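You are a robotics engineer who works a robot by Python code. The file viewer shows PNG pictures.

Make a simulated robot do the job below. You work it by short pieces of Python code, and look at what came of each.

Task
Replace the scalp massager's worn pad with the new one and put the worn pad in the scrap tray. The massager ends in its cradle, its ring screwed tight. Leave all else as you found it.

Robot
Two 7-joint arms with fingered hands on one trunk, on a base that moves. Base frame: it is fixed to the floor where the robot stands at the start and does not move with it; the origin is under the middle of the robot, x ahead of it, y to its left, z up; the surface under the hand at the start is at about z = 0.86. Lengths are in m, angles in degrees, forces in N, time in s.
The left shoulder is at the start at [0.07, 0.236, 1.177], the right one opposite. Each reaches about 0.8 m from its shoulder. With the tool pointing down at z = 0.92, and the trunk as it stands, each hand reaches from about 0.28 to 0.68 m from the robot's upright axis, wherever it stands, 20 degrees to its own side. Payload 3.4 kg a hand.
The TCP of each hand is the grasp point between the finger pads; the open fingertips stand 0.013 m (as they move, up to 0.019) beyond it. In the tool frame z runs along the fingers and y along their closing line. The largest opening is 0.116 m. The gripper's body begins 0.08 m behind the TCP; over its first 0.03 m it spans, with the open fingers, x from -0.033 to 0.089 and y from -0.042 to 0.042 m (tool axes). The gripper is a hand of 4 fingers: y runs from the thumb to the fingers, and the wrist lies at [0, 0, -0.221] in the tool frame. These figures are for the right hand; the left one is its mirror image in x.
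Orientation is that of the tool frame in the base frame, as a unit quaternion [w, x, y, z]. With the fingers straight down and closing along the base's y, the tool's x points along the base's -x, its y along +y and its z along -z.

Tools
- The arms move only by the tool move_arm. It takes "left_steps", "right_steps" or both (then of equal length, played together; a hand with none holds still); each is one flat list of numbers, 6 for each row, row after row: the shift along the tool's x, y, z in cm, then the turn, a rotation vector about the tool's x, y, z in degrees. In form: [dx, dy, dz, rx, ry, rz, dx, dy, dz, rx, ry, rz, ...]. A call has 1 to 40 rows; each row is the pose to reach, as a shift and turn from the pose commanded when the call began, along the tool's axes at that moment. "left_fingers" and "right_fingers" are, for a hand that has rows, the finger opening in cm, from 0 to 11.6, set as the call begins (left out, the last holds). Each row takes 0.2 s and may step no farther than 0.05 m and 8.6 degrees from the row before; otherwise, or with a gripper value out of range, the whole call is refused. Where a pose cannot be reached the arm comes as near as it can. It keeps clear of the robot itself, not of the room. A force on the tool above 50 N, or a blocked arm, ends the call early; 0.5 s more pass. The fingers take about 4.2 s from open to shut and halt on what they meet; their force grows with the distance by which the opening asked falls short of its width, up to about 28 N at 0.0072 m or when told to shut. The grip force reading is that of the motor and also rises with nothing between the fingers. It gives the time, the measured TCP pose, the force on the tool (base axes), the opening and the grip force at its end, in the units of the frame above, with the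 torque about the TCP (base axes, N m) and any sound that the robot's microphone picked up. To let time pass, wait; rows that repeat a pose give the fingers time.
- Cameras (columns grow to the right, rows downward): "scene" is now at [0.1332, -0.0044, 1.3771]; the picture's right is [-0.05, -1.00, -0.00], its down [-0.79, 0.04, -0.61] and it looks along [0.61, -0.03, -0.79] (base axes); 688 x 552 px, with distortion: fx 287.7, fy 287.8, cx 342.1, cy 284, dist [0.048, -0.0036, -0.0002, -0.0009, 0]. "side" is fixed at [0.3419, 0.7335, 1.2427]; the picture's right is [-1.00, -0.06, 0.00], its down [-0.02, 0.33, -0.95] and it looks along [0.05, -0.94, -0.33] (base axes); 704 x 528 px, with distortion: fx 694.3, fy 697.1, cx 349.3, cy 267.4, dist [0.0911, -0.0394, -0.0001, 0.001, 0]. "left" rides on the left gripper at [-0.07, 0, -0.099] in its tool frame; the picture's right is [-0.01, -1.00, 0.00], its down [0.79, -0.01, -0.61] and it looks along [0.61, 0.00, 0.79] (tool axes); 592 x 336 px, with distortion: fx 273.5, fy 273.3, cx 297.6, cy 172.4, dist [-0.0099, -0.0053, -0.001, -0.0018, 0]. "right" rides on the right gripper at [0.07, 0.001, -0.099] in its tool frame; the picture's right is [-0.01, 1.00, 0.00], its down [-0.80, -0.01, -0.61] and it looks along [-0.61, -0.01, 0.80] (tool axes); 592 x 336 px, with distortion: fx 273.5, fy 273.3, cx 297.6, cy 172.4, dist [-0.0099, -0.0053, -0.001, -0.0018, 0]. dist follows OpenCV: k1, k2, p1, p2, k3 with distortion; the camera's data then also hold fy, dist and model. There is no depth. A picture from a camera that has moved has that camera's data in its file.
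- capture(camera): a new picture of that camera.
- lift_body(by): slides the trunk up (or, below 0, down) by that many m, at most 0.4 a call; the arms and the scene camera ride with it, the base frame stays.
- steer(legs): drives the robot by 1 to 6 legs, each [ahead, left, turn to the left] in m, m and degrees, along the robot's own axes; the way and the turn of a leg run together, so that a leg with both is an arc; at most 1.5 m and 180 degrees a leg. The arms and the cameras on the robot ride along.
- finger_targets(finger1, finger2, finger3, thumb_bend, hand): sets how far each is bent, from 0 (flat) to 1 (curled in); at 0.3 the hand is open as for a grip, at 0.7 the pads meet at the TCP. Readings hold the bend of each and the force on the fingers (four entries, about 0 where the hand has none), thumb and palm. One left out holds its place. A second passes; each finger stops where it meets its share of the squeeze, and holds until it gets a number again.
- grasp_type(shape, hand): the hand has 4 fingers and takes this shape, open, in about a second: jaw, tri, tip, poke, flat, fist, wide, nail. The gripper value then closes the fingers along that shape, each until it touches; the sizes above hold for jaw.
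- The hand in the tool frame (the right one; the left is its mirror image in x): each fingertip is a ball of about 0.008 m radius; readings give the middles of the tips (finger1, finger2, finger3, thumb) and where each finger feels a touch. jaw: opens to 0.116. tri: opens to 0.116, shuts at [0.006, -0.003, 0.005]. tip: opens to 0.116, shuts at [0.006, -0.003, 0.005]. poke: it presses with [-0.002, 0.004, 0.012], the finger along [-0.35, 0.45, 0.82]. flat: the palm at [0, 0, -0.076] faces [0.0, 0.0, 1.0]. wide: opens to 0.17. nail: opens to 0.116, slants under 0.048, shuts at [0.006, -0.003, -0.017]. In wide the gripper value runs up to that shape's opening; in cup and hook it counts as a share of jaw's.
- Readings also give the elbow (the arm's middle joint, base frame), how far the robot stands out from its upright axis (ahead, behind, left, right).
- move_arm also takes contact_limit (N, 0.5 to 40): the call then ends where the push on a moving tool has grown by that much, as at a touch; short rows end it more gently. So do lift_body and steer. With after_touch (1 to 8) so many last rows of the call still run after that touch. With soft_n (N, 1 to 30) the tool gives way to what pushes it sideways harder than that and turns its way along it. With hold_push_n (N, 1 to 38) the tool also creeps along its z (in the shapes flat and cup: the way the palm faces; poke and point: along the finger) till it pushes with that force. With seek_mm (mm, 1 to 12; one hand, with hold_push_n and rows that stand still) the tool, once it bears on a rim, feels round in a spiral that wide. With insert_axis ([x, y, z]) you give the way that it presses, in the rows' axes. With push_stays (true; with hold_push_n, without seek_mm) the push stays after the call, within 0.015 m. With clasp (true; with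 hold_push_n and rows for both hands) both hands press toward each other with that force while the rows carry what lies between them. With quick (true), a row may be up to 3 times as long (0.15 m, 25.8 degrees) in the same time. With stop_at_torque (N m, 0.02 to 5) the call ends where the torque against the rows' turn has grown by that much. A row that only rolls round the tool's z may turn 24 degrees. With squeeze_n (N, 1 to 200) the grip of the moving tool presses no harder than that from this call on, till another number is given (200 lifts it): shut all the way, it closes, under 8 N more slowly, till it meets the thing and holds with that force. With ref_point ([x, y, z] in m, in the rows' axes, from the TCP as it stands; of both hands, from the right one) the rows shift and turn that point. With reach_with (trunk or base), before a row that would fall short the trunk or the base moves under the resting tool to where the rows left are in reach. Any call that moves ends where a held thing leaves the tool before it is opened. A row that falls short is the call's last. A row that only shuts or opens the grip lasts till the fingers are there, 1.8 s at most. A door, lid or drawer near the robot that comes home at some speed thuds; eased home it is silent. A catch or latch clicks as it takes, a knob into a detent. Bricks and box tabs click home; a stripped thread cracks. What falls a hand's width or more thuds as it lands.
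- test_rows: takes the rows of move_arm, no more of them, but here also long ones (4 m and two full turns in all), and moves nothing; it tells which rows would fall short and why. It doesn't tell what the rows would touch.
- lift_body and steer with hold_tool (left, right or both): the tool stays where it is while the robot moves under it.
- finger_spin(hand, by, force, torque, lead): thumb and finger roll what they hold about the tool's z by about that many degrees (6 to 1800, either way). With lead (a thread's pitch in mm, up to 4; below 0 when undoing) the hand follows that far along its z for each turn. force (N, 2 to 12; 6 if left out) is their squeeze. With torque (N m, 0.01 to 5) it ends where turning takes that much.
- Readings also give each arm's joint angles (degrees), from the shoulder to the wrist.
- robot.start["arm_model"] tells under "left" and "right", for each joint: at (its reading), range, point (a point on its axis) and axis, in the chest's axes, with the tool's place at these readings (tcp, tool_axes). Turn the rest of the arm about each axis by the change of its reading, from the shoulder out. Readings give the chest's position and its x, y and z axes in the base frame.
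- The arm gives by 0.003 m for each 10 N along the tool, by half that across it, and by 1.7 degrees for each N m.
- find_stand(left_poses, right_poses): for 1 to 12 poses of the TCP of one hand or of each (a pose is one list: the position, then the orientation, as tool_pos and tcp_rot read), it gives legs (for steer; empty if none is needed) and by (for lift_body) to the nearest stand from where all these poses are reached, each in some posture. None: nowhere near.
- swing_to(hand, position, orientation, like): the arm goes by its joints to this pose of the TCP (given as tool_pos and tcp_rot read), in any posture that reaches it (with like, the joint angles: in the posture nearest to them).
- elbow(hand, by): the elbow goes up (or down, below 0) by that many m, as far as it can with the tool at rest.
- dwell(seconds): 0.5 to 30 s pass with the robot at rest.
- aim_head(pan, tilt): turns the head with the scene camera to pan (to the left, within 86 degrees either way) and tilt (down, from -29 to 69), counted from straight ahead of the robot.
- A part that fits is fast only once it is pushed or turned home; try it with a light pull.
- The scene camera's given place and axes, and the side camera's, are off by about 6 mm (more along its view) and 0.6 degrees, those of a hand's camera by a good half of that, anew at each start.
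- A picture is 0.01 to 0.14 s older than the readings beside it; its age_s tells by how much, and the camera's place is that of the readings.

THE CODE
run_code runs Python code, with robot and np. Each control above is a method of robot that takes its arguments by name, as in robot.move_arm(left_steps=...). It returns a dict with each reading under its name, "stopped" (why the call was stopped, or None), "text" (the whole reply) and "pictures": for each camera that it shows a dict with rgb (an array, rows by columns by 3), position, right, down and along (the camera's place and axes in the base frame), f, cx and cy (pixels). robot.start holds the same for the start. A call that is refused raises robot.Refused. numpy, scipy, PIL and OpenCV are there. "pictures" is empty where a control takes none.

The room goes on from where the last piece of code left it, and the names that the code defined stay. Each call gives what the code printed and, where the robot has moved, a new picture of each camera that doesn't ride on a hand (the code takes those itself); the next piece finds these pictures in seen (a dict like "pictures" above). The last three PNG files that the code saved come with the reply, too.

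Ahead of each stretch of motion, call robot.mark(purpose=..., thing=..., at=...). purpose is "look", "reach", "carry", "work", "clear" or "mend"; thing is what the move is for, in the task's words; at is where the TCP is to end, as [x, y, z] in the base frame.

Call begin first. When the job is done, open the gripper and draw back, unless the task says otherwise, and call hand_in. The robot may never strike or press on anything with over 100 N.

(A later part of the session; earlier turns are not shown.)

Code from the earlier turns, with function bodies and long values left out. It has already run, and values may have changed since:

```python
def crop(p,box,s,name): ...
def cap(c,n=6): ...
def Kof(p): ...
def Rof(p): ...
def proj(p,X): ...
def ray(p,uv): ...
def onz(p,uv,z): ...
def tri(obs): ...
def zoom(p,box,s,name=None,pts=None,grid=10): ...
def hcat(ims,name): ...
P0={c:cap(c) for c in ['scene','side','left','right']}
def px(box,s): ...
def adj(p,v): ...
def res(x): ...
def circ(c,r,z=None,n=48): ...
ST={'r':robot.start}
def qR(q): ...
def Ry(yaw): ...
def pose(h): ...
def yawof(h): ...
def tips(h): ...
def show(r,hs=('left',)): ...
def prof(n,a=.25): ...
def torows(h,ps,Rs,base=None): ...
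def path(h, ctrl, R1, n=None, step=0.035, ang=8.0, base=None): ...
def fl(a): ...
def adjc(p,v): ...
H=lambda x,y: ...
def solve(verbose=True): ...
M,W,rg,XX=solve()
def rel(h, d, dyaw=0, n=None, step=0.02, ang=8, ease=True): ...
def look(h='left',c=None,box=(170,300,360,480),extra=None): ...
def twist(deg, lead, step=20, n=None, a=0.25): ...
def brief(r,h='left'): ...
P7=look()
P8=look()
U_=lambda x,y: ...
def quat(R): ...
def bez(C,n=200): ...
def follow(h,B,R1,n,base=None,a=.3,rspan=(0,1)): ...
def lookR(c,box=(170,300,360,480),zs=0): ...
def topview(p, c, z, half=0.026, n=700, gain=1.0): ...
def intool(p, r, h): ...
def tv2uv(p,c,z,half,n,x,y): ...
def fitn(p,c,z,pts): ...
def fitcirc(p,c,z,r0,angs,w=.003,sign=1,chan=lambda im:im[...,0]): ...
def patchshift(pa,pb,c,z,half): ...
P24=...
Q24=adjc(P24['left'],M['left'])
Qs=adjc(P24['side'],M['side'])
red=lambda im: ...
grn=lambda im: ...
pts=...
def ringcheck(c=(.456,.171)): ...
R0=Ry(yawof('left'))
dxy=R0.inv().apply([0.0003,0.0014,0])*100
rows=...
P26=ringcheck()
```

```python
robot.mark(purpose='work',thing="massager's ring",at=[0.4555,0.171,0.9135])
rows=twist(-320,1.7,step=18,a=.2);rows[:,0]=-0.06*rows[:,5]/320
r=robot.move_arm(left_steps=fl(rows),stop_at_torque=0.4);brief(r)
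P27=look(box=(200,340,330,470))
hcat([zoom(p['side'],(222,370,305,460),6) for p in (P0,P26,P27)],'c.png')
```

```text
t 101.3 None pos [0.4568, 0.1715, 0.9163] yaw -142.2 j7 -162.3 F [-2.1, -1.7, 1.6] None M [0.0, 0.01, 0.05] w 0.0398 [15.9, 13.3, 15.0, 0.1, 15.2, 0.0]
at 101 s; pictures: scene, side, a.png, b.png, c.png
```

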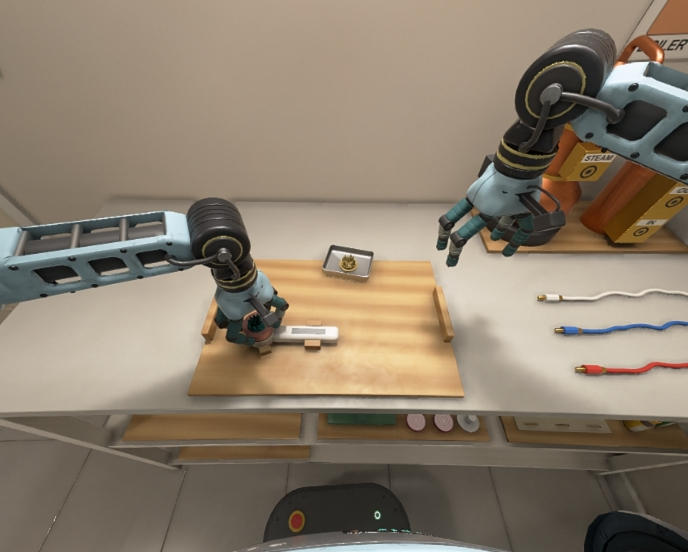

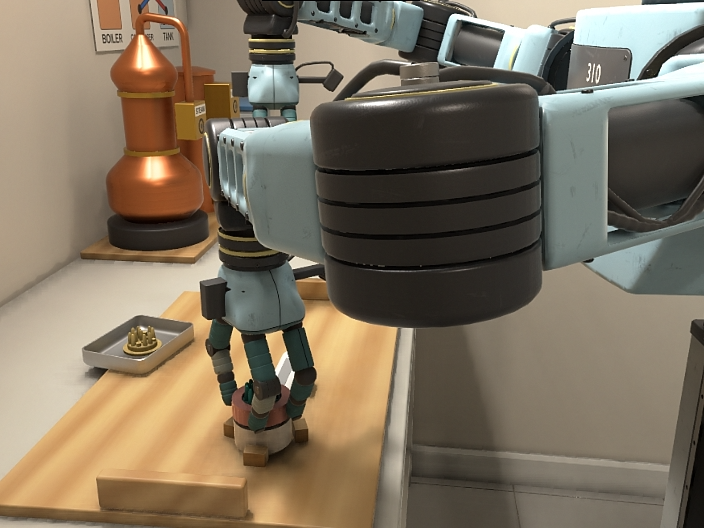

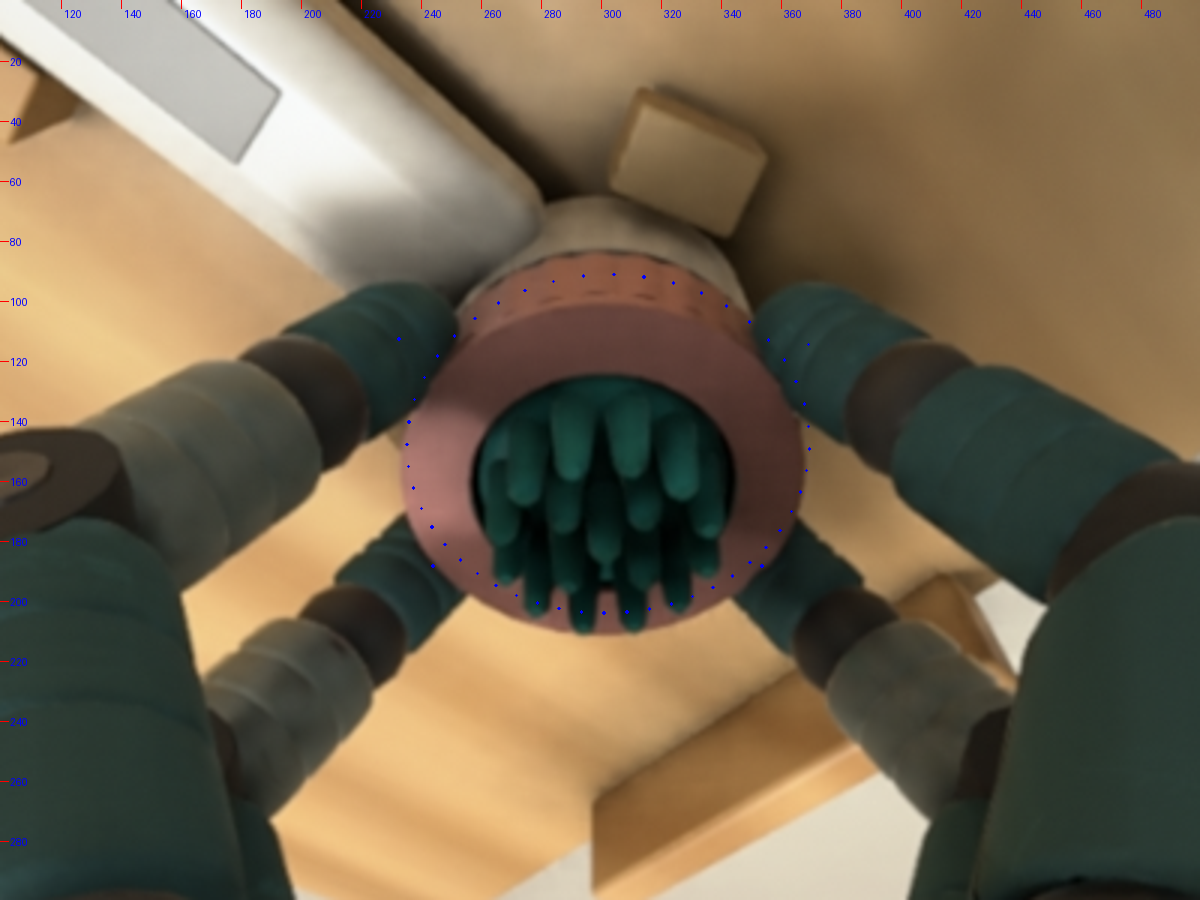

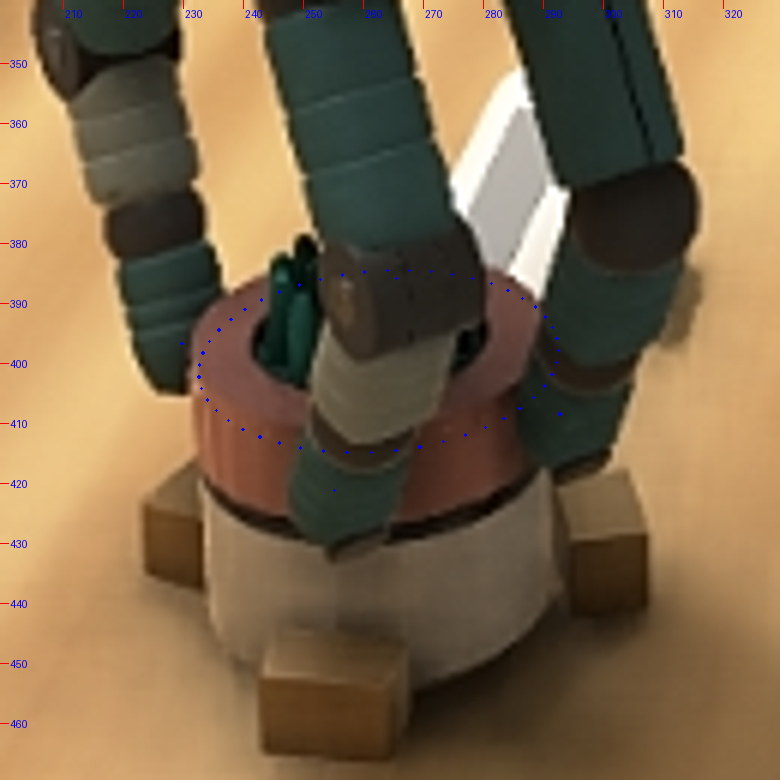

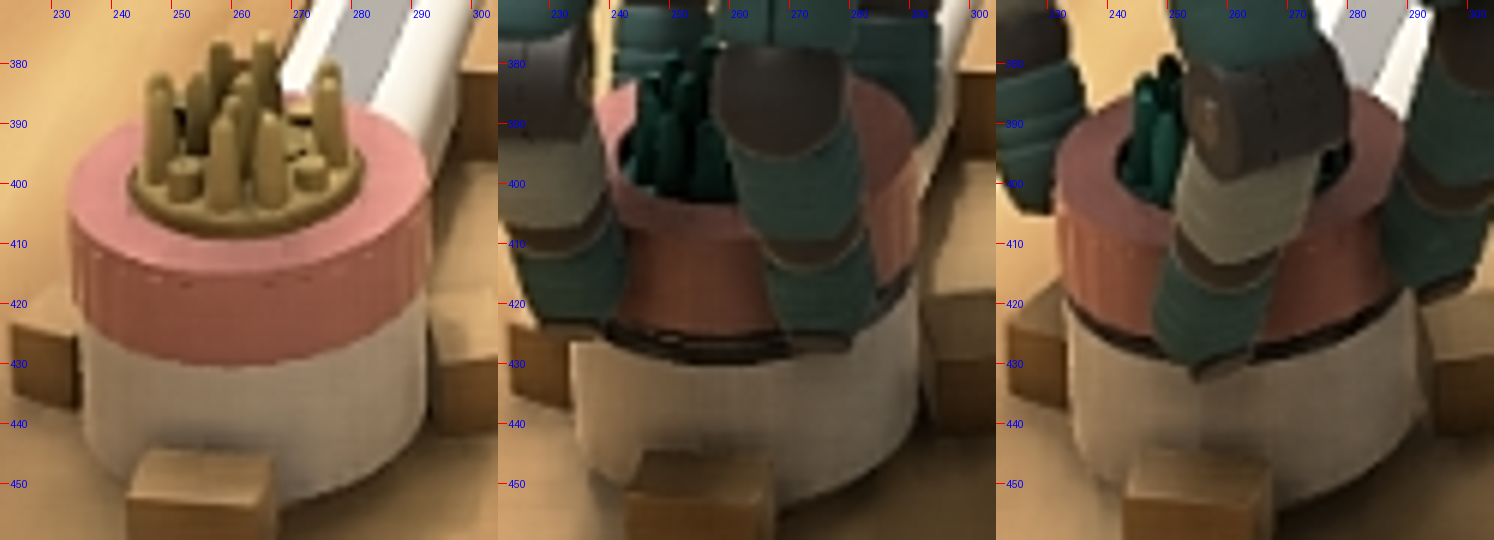

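```python
def withshift(rows,d):
    dt=Ry(yawof('left')).inv().apply(d)*100;k=rows[:,5]/rows[-1,5];rows=rows.copy();rows[:,:3]+=k[:,None]*dt;return rows
brief(robot.move_arm(left_steps=[0]*6,left_fingers=5.4))
brief(robot.move_arm(left_steps=fl(withshift(twist(322,0,step=23,a=.15),[-.0007,-.0003,0]))))
r=robot.move_arm(left_steps=[0]*6,left_fingers=3.0,squeeze_n=20);brief(r);print(r['left_fingertips'])
brief(robot.move_arm(left_steps=fl(withshift(twist(-322,1.7,step=20,a=.15),[-.0007,0,0])),stop_at_torque=0.4))
P28=look(box=(200,340,330,470))
```

```text
t 102.3 None pos [0.4592, 0.1734, 0.9156] yaw -141.8 j7 -162.0 F [-0.4, -0.4, -0.2] [-1.32, -1.02, 0.99] M [-0.01, 0.0, -0.02] w 0.0545 [0.0, 0.1, 0.0, 0.0, 0.0, 0.0]
t 106.2 None pos [0.4575, 0.1706, 0.9158] yaw 179.8 j7 159.6 F [0.6, -0.7, -0.3] None M [0.01, -0.02, -0.01] w 0.0543 [0.0, 0.0, 0.0, 0.0, 0.0, 0.1]
t 107.4 None pos [0.4569, 0.1718, 0.9162] yaw 179.7 j7 159.5 F [0.3, -0.2, -0.1] [-0.14, -0.53, -0.4] M [-0.02, -0.03, -0.01] w 0.0393 [13.3, 12.1, 12.6, 0.0, 12.5, 0.0]
[[-0.019, 0.0273, 0.0041], [0.0191, 0.0255, 0.0041], [0.0188, -0.0262, 0.0041], [-0.0191, -0.0267, 0.0043]]
t 111.7 None pos [0.4562, 0.1705, 0.9148] yaw -141.9 j7 -161.3 F [1.0, 0.0, 1.1] None M [-0.01, 0.02, 0.03] w 0.0388 [13.8, 14.0, 13.3, 0.1, 14.2, 0.0]
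at 112 s; pictures: scene, side, a.png, b.png
```

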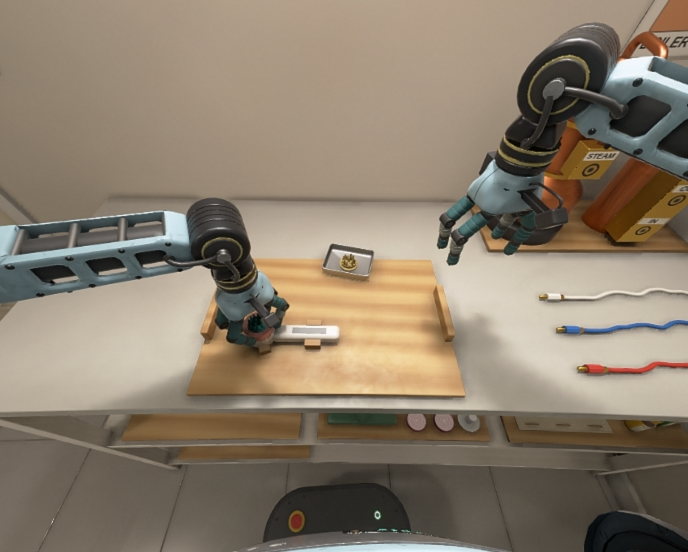

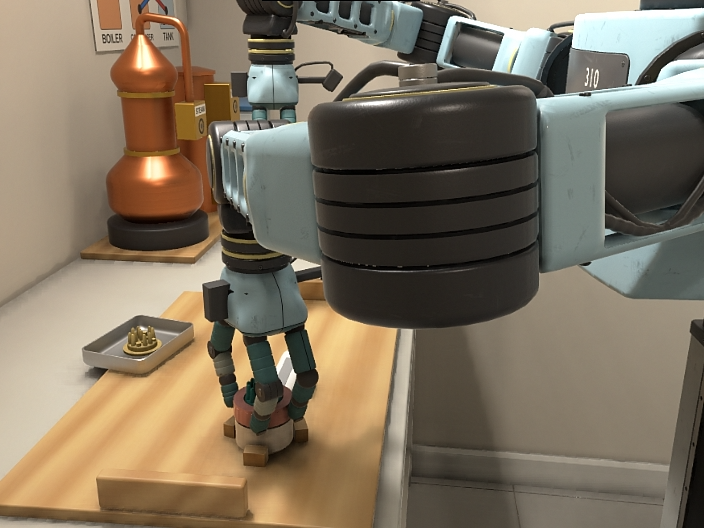

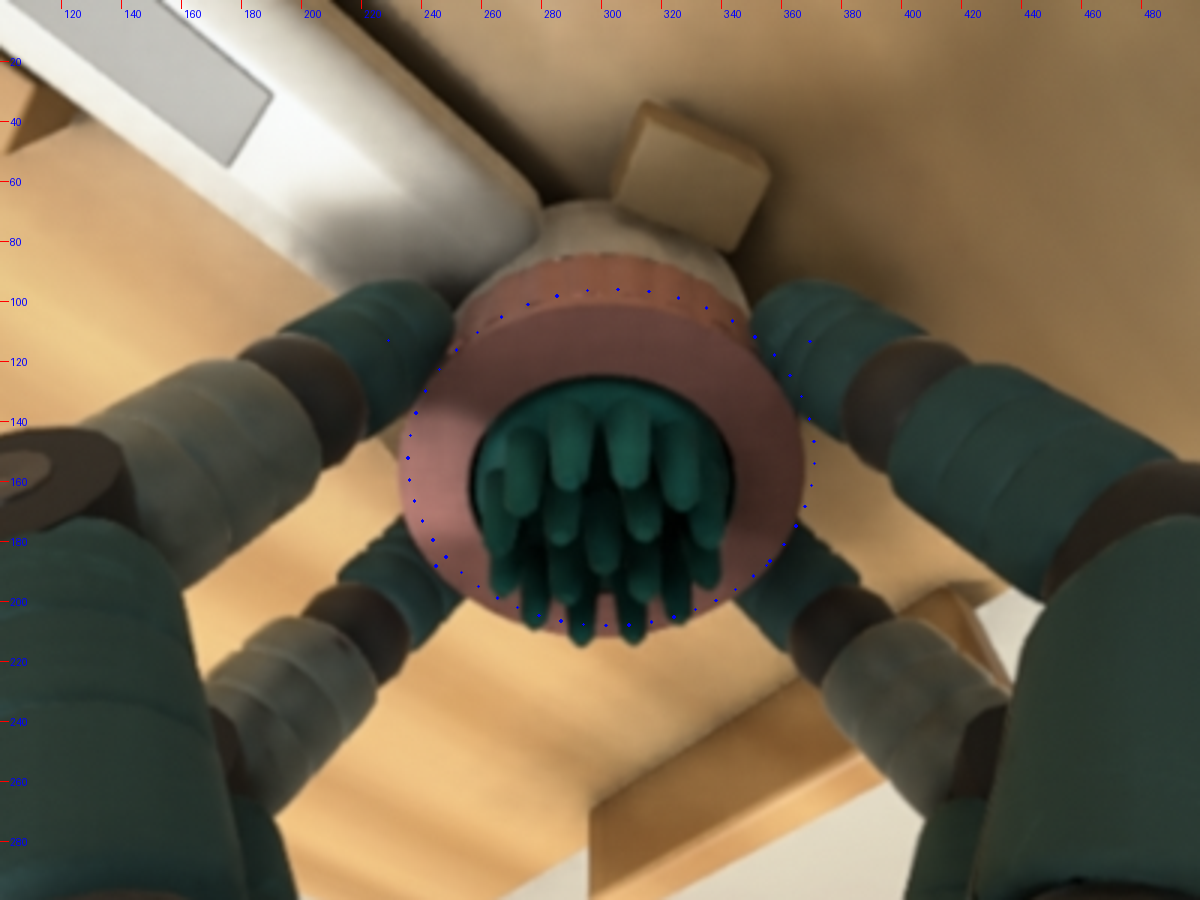

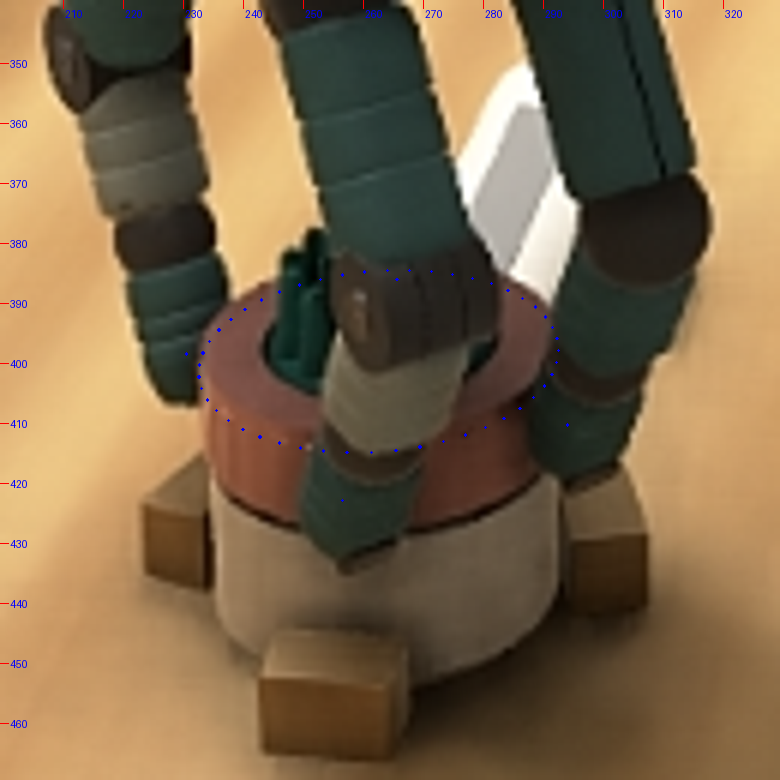

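```python
brief(robot.move_arm(left_steps=[0]*6,left_fingers=5.4))
brief(robot.move_arm(left_steps=fl(withshift(twist(322,0,step=23,a=.15),[0,0.0002,0.0002]))))
r=robot.move_arm(left_steps=[0]*6,left_fingers=3.0,squeeze_n=24);brief(r);print(r['left_fingertips'])
brief(robot.move_arm(left_steps=fl(twist(-322,1.8,step=20,a=.3)),stop_at_torque=0.3))
print(ST['r']['text'][:300])
P29=look(box=(200,340,330,470))
```

```text
t 112.7 None pos [0.456, 0.1707, 0.9153] yaw -141.9 j7 -161.3 F [-0.1, 0.2, -0.1] [-0.07, -0.13, -0.99] M [-0.03, -0.01, 0.0] w 0.0546 [0.0, 0.0, 0.0, 0.0, 0.0, 0.0]
t 116.7 None pos [0.4566, 0.1715, 0.9162] yaw -179.9 j7 160.1 F [-0.4, -0.1, -0.7] None M [0.03, 0.01, -0.03] w 0.0549 [0.0, 0.0, 0.0, 0.0, 0.1, 0.1]
t 117.8 None pos [0.4568, 0.1719, 0.9143] yaw -180.0 j7 159.9 F [-0.3, 0.0, 0.3] [-0.29, -0.24, -0.1] M [0.0, 0.02, -0.02] w 0.0401 [17.3, 16.4, 14.8, 0.1, 15.7, 0.1]
[[-0.0188, 0.0268, 0.0043], [0.0187, 0.0247, 0.0037], [0.0194, -0.0242, 0.004], [-0.0199, -0.0268, 0.0033]]
t 123.2 None pos [0.4566, 0.1719, 0.912] yaw -141.8 j7 -161.5 F [0.6, 0.9, -0.9] None M [-0.01, -0.03, 0.05] w 0.0396 [16.6, 16.4, 15.3, 0.0, 16.0, 0.0]
time: 123.2
left_tool_pos: [0.4566, 0.1719, 0.912]
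left_tcp_rot: [0.0, 0.945, 0.327, 0.0]
left_contact_force: [0.6, 0.9, -0.9]
left_moment: [-0.01, -0.03, 0.05]
left_width: 0.0396
left_grip_force: 24.1
left_shape: jaw
left_bend: [0.57, 0.59, 0.58, 0.55]
left_finger forces: [16.6, 16.4, 15.3, 0.0, 16
at 123 s; pictures: scene, side, a.png, b.png
```

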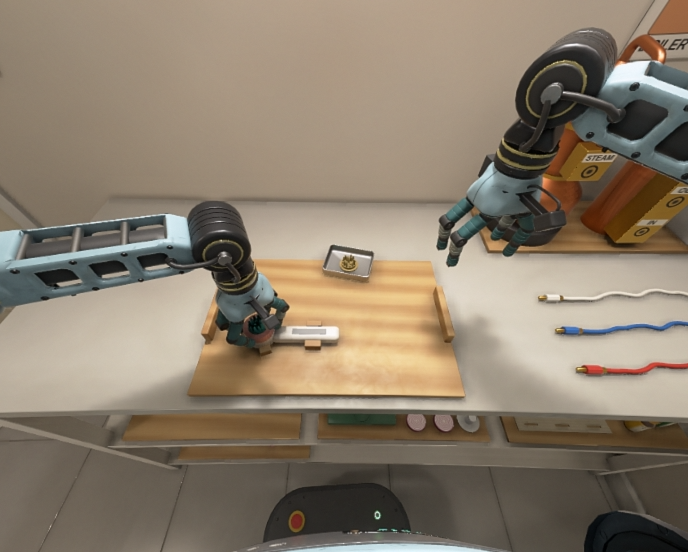

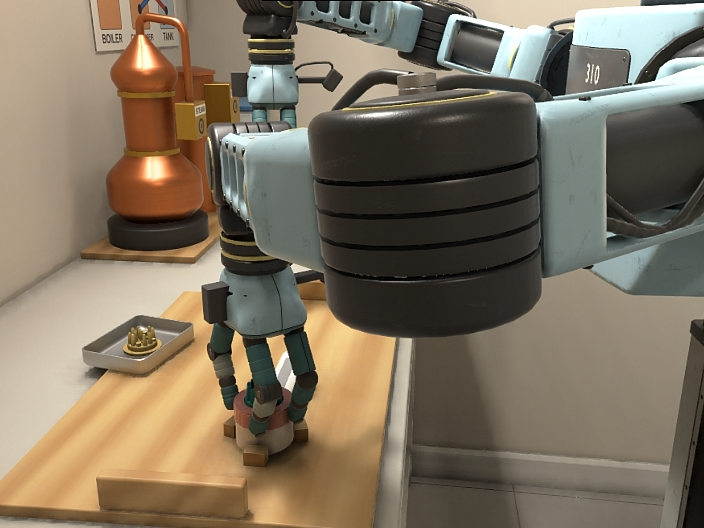

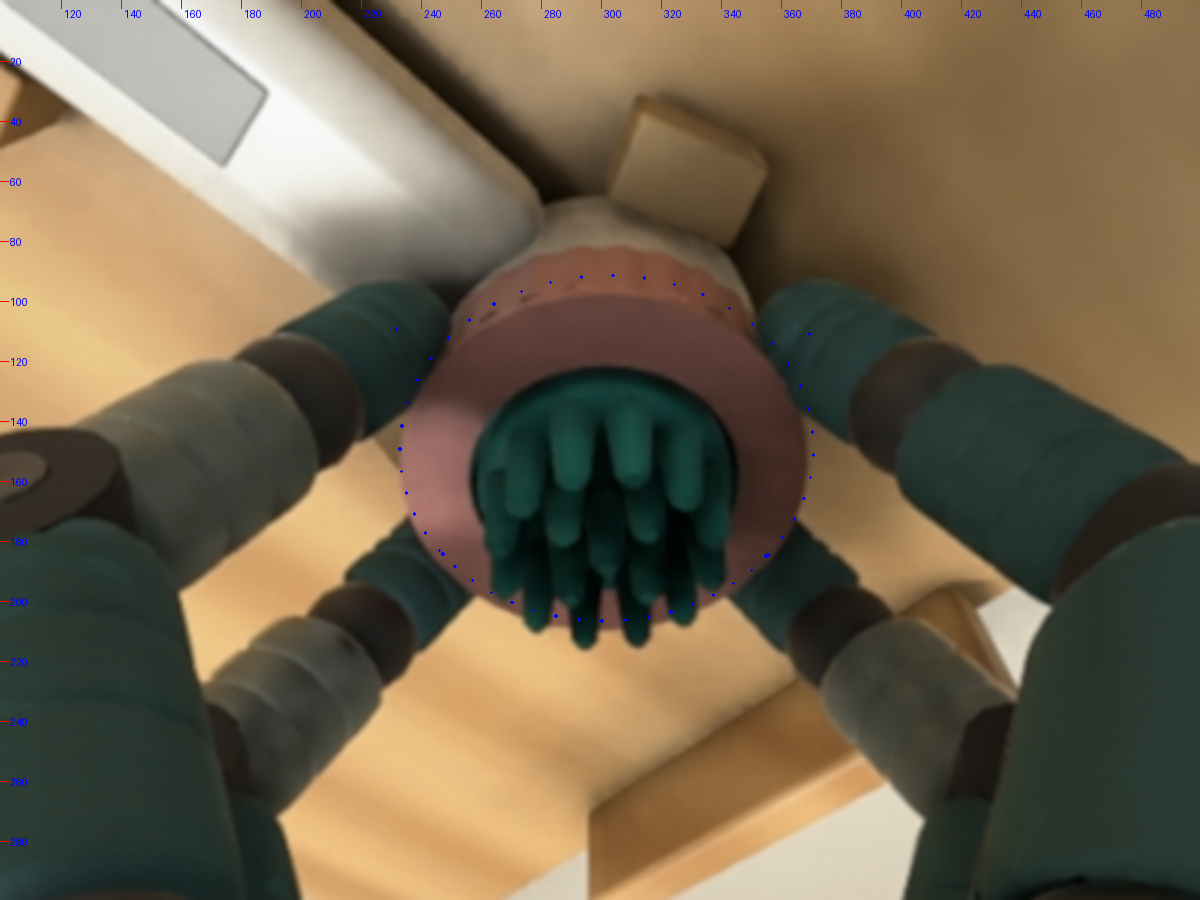

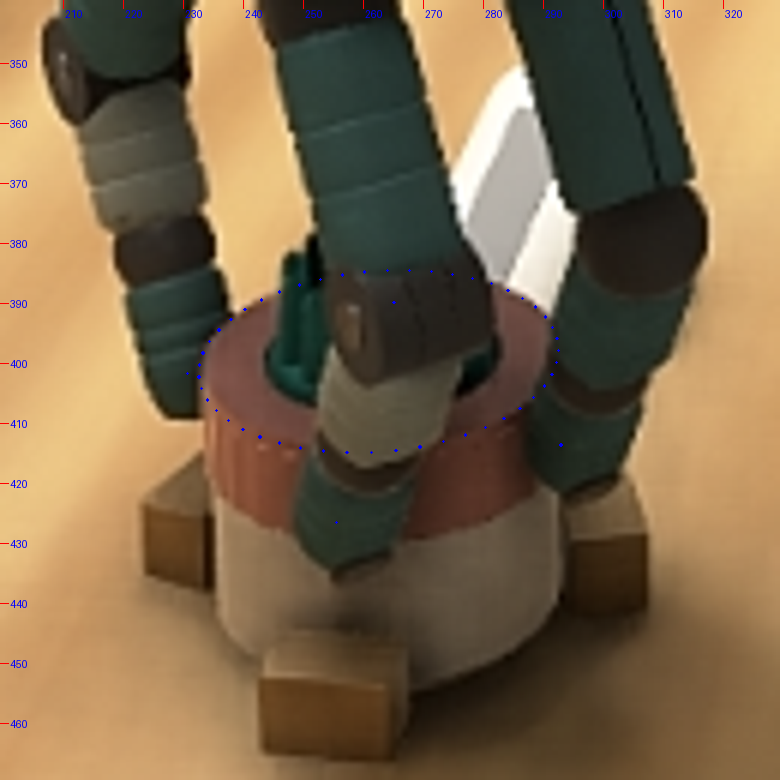

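```python
brief(robot.move_arm(left_steps=[0]*6,left_fingers=5.4))
brief(robot.move_arm(left_steps=fl(withshift(twist(230,0,step=23,a=.2),[-0.0009,-0.0003,0.0003]))))
r=robot.move_arm(left_steps=[0]*6,left_fingers=3.0,squeeze_n=24);brief(r);print(r['left_fingertips'])
j0=r['left_joint angles'][6]
brief(robot.move_arm(left_steps=fl(twist(-228,1.8,n=34,a=.05)),stop_at_torque=0.25))
print(ST['r']['text'][:400],'turned',j0-ST['r']['left_joint angles'][6])
P30=look(box=(200,340,330,470))
```

```text
t 124.4 None pos [0.4565, 0.1716, 0.9125] yaw -141.8 j7 -161.5 F [0.2, 0.3, 0.3] [0.38, 0.3, -0.49] M [-0.01, 0.01, 0.03] w 0.0546 [0.0, 0.0, 0.1, 0.0, 0.0, 0.1]
t 127.5 None pos [0.4567, 0.1724, 0.9127] yaw 87.7 j7 68.1 F [-0.6, 0.5, 0.8] None M [0.01, 0.0, -0.03] w 0.0541 [0.1, 0.1, 0.0, 0.0, 0.1, 0.0]
t 128.6 None pos [0.4566, 0.172, 0.9127] yaw 87.7 j7 67.9 F [-0.6, 0.1, 0.4] [-0.22, -0.19, -0.01] M [-0.03, 0.03, -0.04] w 0.0389 [21.9, 21.6, 20.7, 0.0, 20.6, 0.0]
[[-0.0188, 0.0257, 0.0041], [0.0189, 0.0266, 0.0038], [0.0188, -0.0264, 0.0036], [-0.0194, -0.0246, 0.0031]]
t 132.9 stopped in row 20 (left hand): the torque grew by the amount asked; the commanded pose is now the measured one pos [0.4576, 0.1703, 0.9127] yaw -28.6 j7 -48.5 F [0.8, -2.1, -0.7] None M [0.0, 0.01, -0.08] w 0.0389 [21.2, 22.0, 22.2, 0.0, 21.2, 0.0]
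  * stopped in row 20 (left hand) the torque grew by the amount asked; the commanded pose is now the measured one
time: 132.9
left_tool_pos: [0.4576, 0.1703, 0.9127]
left_tcp_rot: [-0.002, 0.247, 0.969, 0.004]
left_contact_force: [0.8, -2.1, -0.7]
left_moment: [0.0, 0.01, -0.08]
left_width: 0.0389
left_grip_force: 24.3
left_shape: jaw
left_bend: [0.58, 0.57, 0.58, 0.57]
left_finger forces: [21.2, 22.0, 22.2, 0.0, 21.2, 0.0]
left_fingertips: [[-0.0188, 0.0257, 0.0041], [0.0187, 0.026, 0.0041], [0.0188, -0.0264 turned 116.4
at 133 s; pictures: scene, side, a.png, b.png
```

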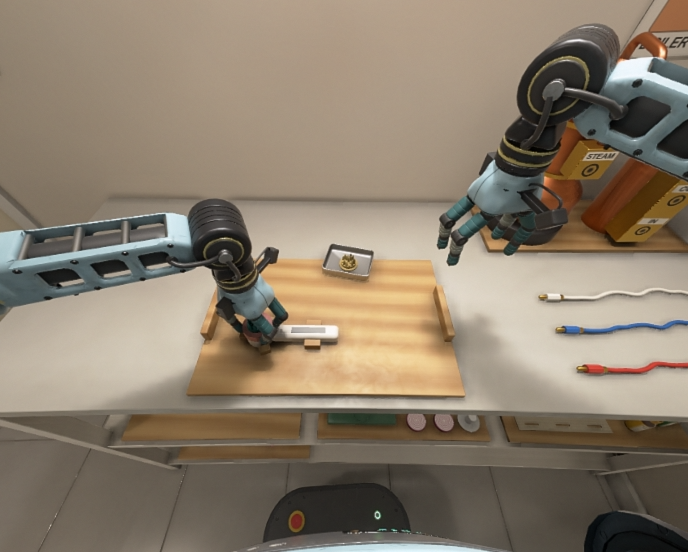

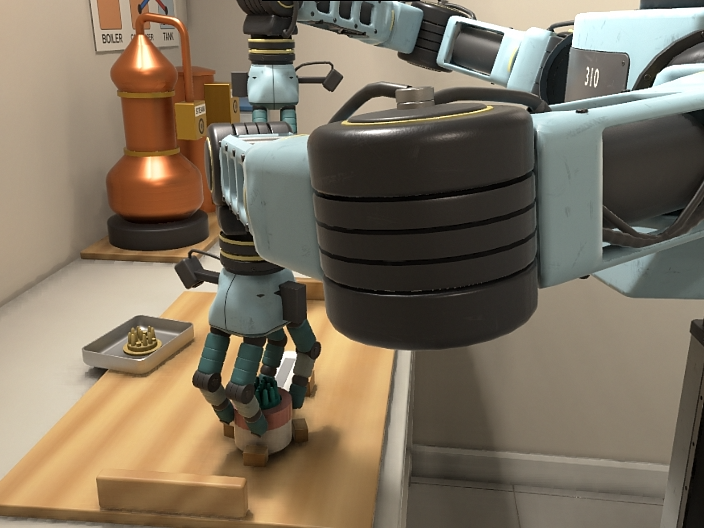

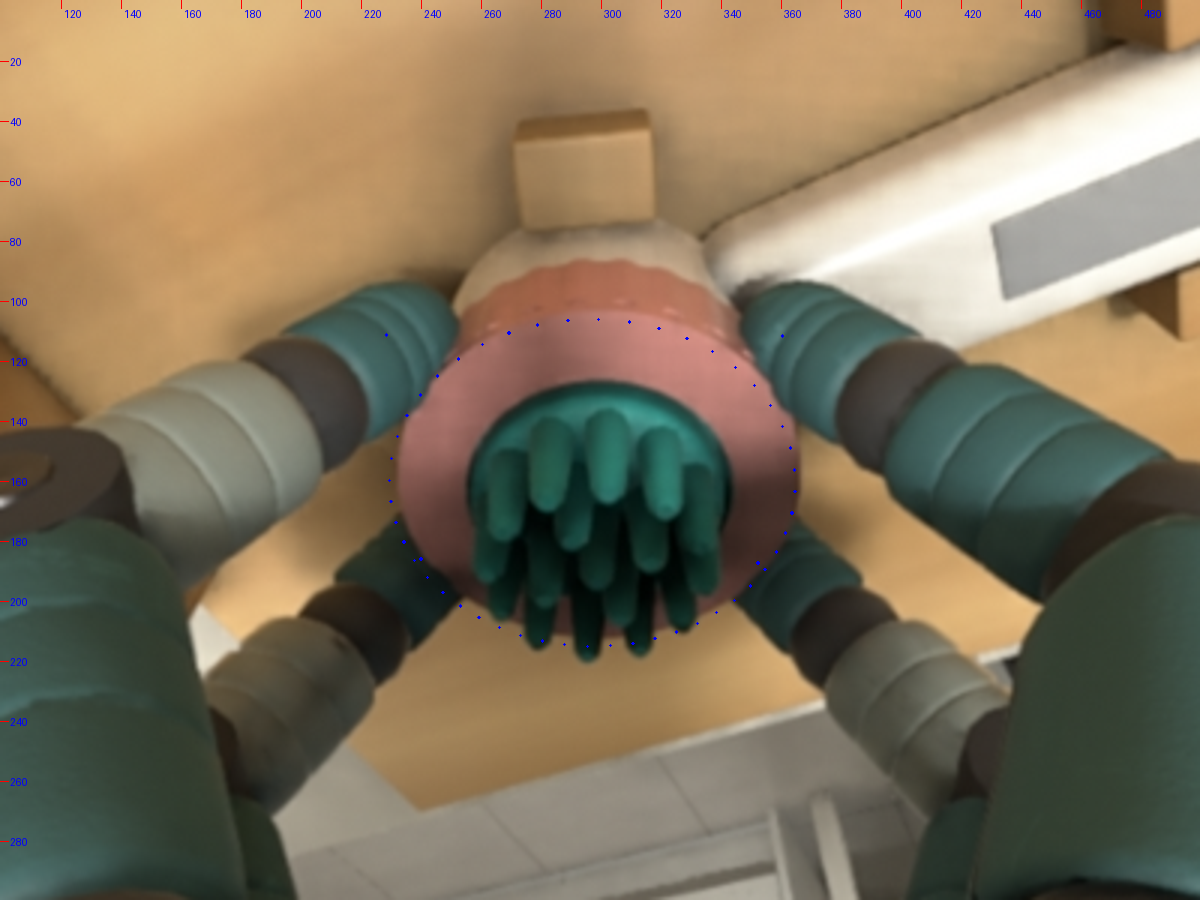

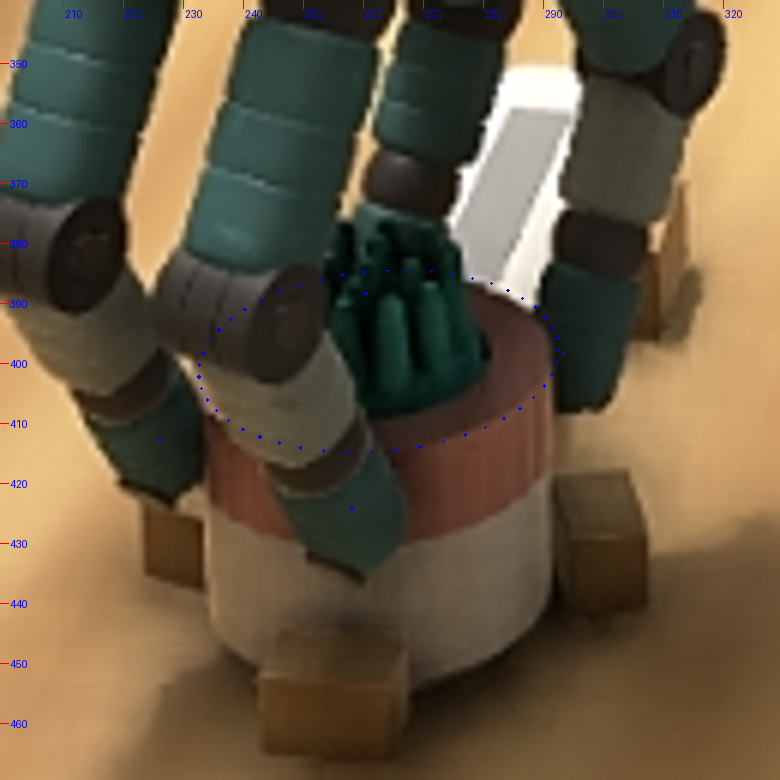

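```python
print([l for l in ST['r']['text'].split('\n') if not l.startswith(('left','right'))])
j0=ST['r']['left_joint angles'][6]
rows=[[0,0,0.0005*1.5*i,0,0,1.5*i] for i in range(1,17)]
brief(robot.move_arm(left_steps=fl(rows),stop_at_torque=0.55))
print('turned',j0-ST['r']['left_joint angles'][6],ST['r']['left_fingertips'])
P31=look(box=(200,340,330,470))
```

```text
['time: 132.9', 'trunk travel left (down, up): [-0.684, 0.256]', 'robot x, y, heading: [0.0381, 0.0384, 0.3]', 'stands out: [0.51, 0.263, 0.467, 0.513]', 'chest position: [0.0422, 0.0392, 1.1765]', 'chest axes: [[1.0, -0.0002, -0.0029], [0.0002, 1.0, 0.0008], [0.0029, -0.0008, 1.0]]', 'head pan, tilt: [-3.0, 51.9]', 'stopped in row 20 (left hand): the torque grew by the amount asked; the commanded pose is now the measured one']
t 136.1 stopped in row 13 (left hand): the torque grew by the amount asked; the commanded pose is now the measured one pos [0.4575, 0.1702, 0.9124] yaw -44.2 j7 -63.9 F [0.6, -1.9, 0.8] None M [-0.05, -0.05, 0.37] w 0.0389 [21.5, 25.3, 22.7, 0.0, 25.5, 0.1]
  * stopped in row 13 (left hand) the torque grew by the amount asked; the commanded pose is now the measured one
turned 15.399999999999999 [[-0.0188, 0.0257, 0.0041], [0.0187, 0.026, 0.0041], [0.0188, -0.0264, 0.0036], [-0.0191, -0.0251, 0.0048]]
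at 136 s; pictures: scene, side, a.png, b.png
```

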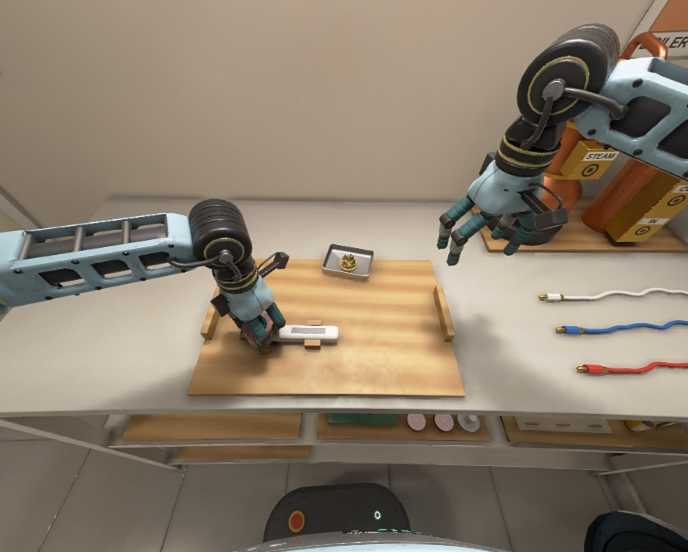

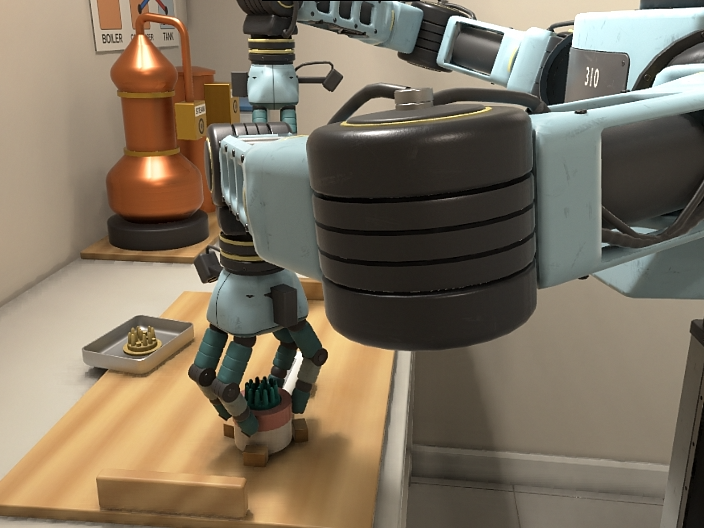

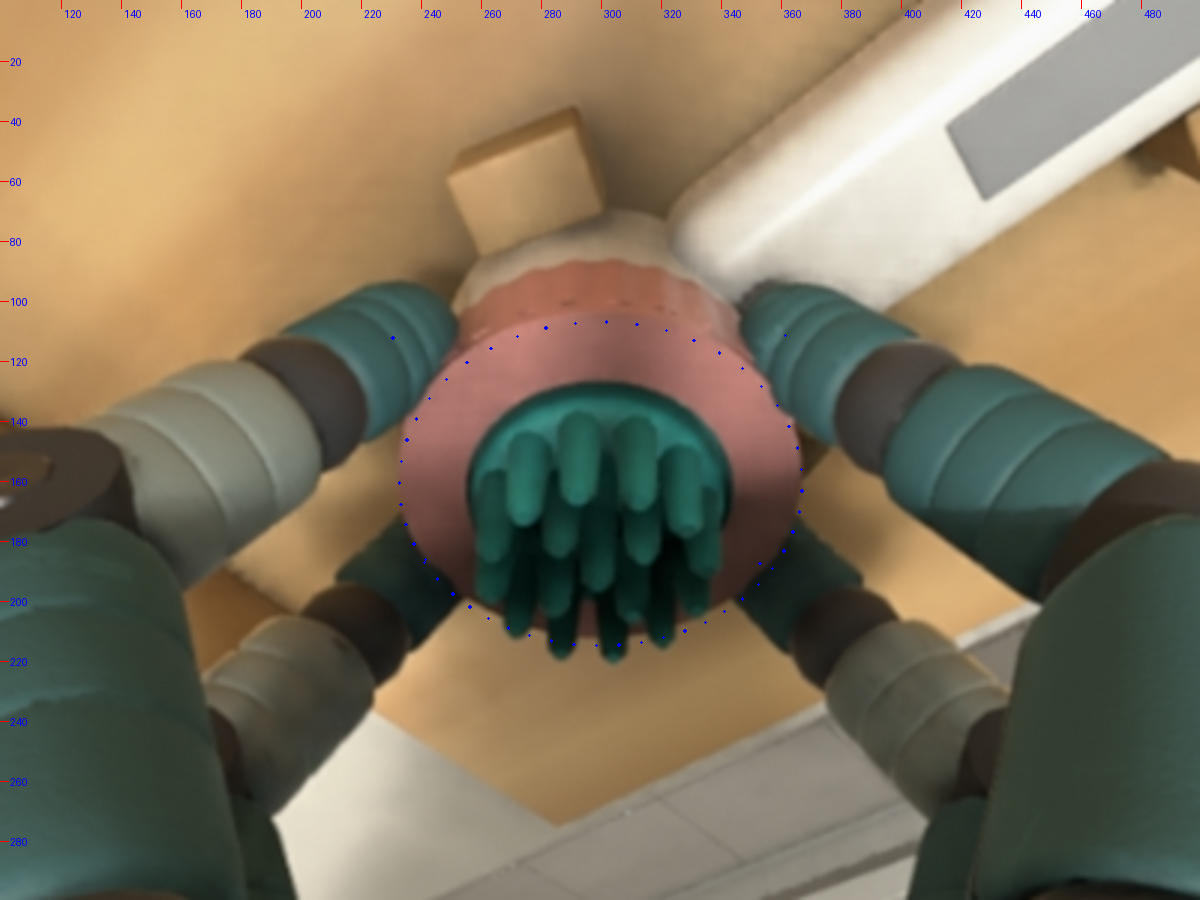

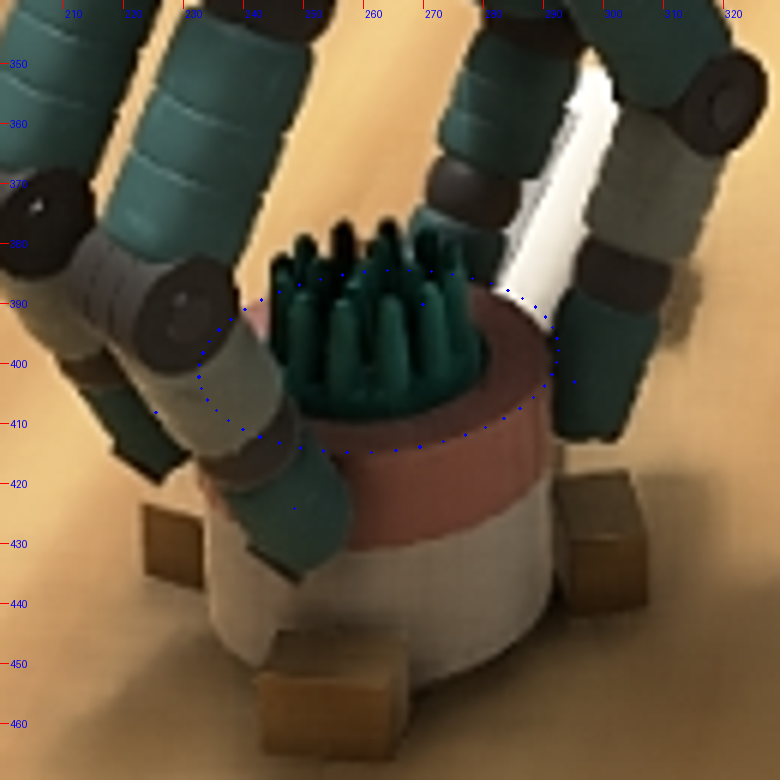

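```python
j0=ST['r']['left_joint angles'][6]
rows=[[0,0,0,0,0,0.7*i] for i in range(1,21)]
brief(robot.move_arm(left_steps=fl(rows),stop_at_torque=0.3))
print('turned',j0-ST['r']['left_joint angles'][6])
print([l for l in ST['r']['text'].split('\n') if not l.startswith(('left','right'))])
P32=look(box=(200,340,330,470))
hcat([zoom(p['left'],(225,60,375,230),4) for p in (P30,P31,P32)],'c.png')
```

```text
t 137.4 stopped in row 4 (left hand): the torque grew by the amount asked; the commanded pose is now the measured one pos [0.4575, 0.1701, 0.9122] yaw -44.7 j7 -64.5 F [0.1, -1.4, 1.4] None M [-0.04, -0.01, 0.47] w 0.0389 [21.4, 27.1, 23.1, 0.0, 25.3, 0.0]
  * stopped in row 4 (left hand) the torque grew by the amount asked; the commanded pose is now the measured one
turned 0.6000000000000014
['time: 137.4', 'trunk travel left (down, up): [-0.684, 0.256]', 'robot x, y, heading: [0.0381, 0.0384, 0.3]', 'stands out: [0.51, 0.263, 0.466, 0.512]', 'chest position: [0.042, 0.0393, 1.1765]', 'chest axes: [[1.0, -0.0002, -0.0027], [0.0002, 1.0, 0.0008], [0.0027, -0.0008, 1.0]]', 'head pan, tilt: [-3.0, 51.9]', 'stopped in row 4 (left hand): the torque grew by the amount asked; the commanded pose is now the measured one']
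at 137 s; pictures: scene, side, a.png, b.png, c.png
```

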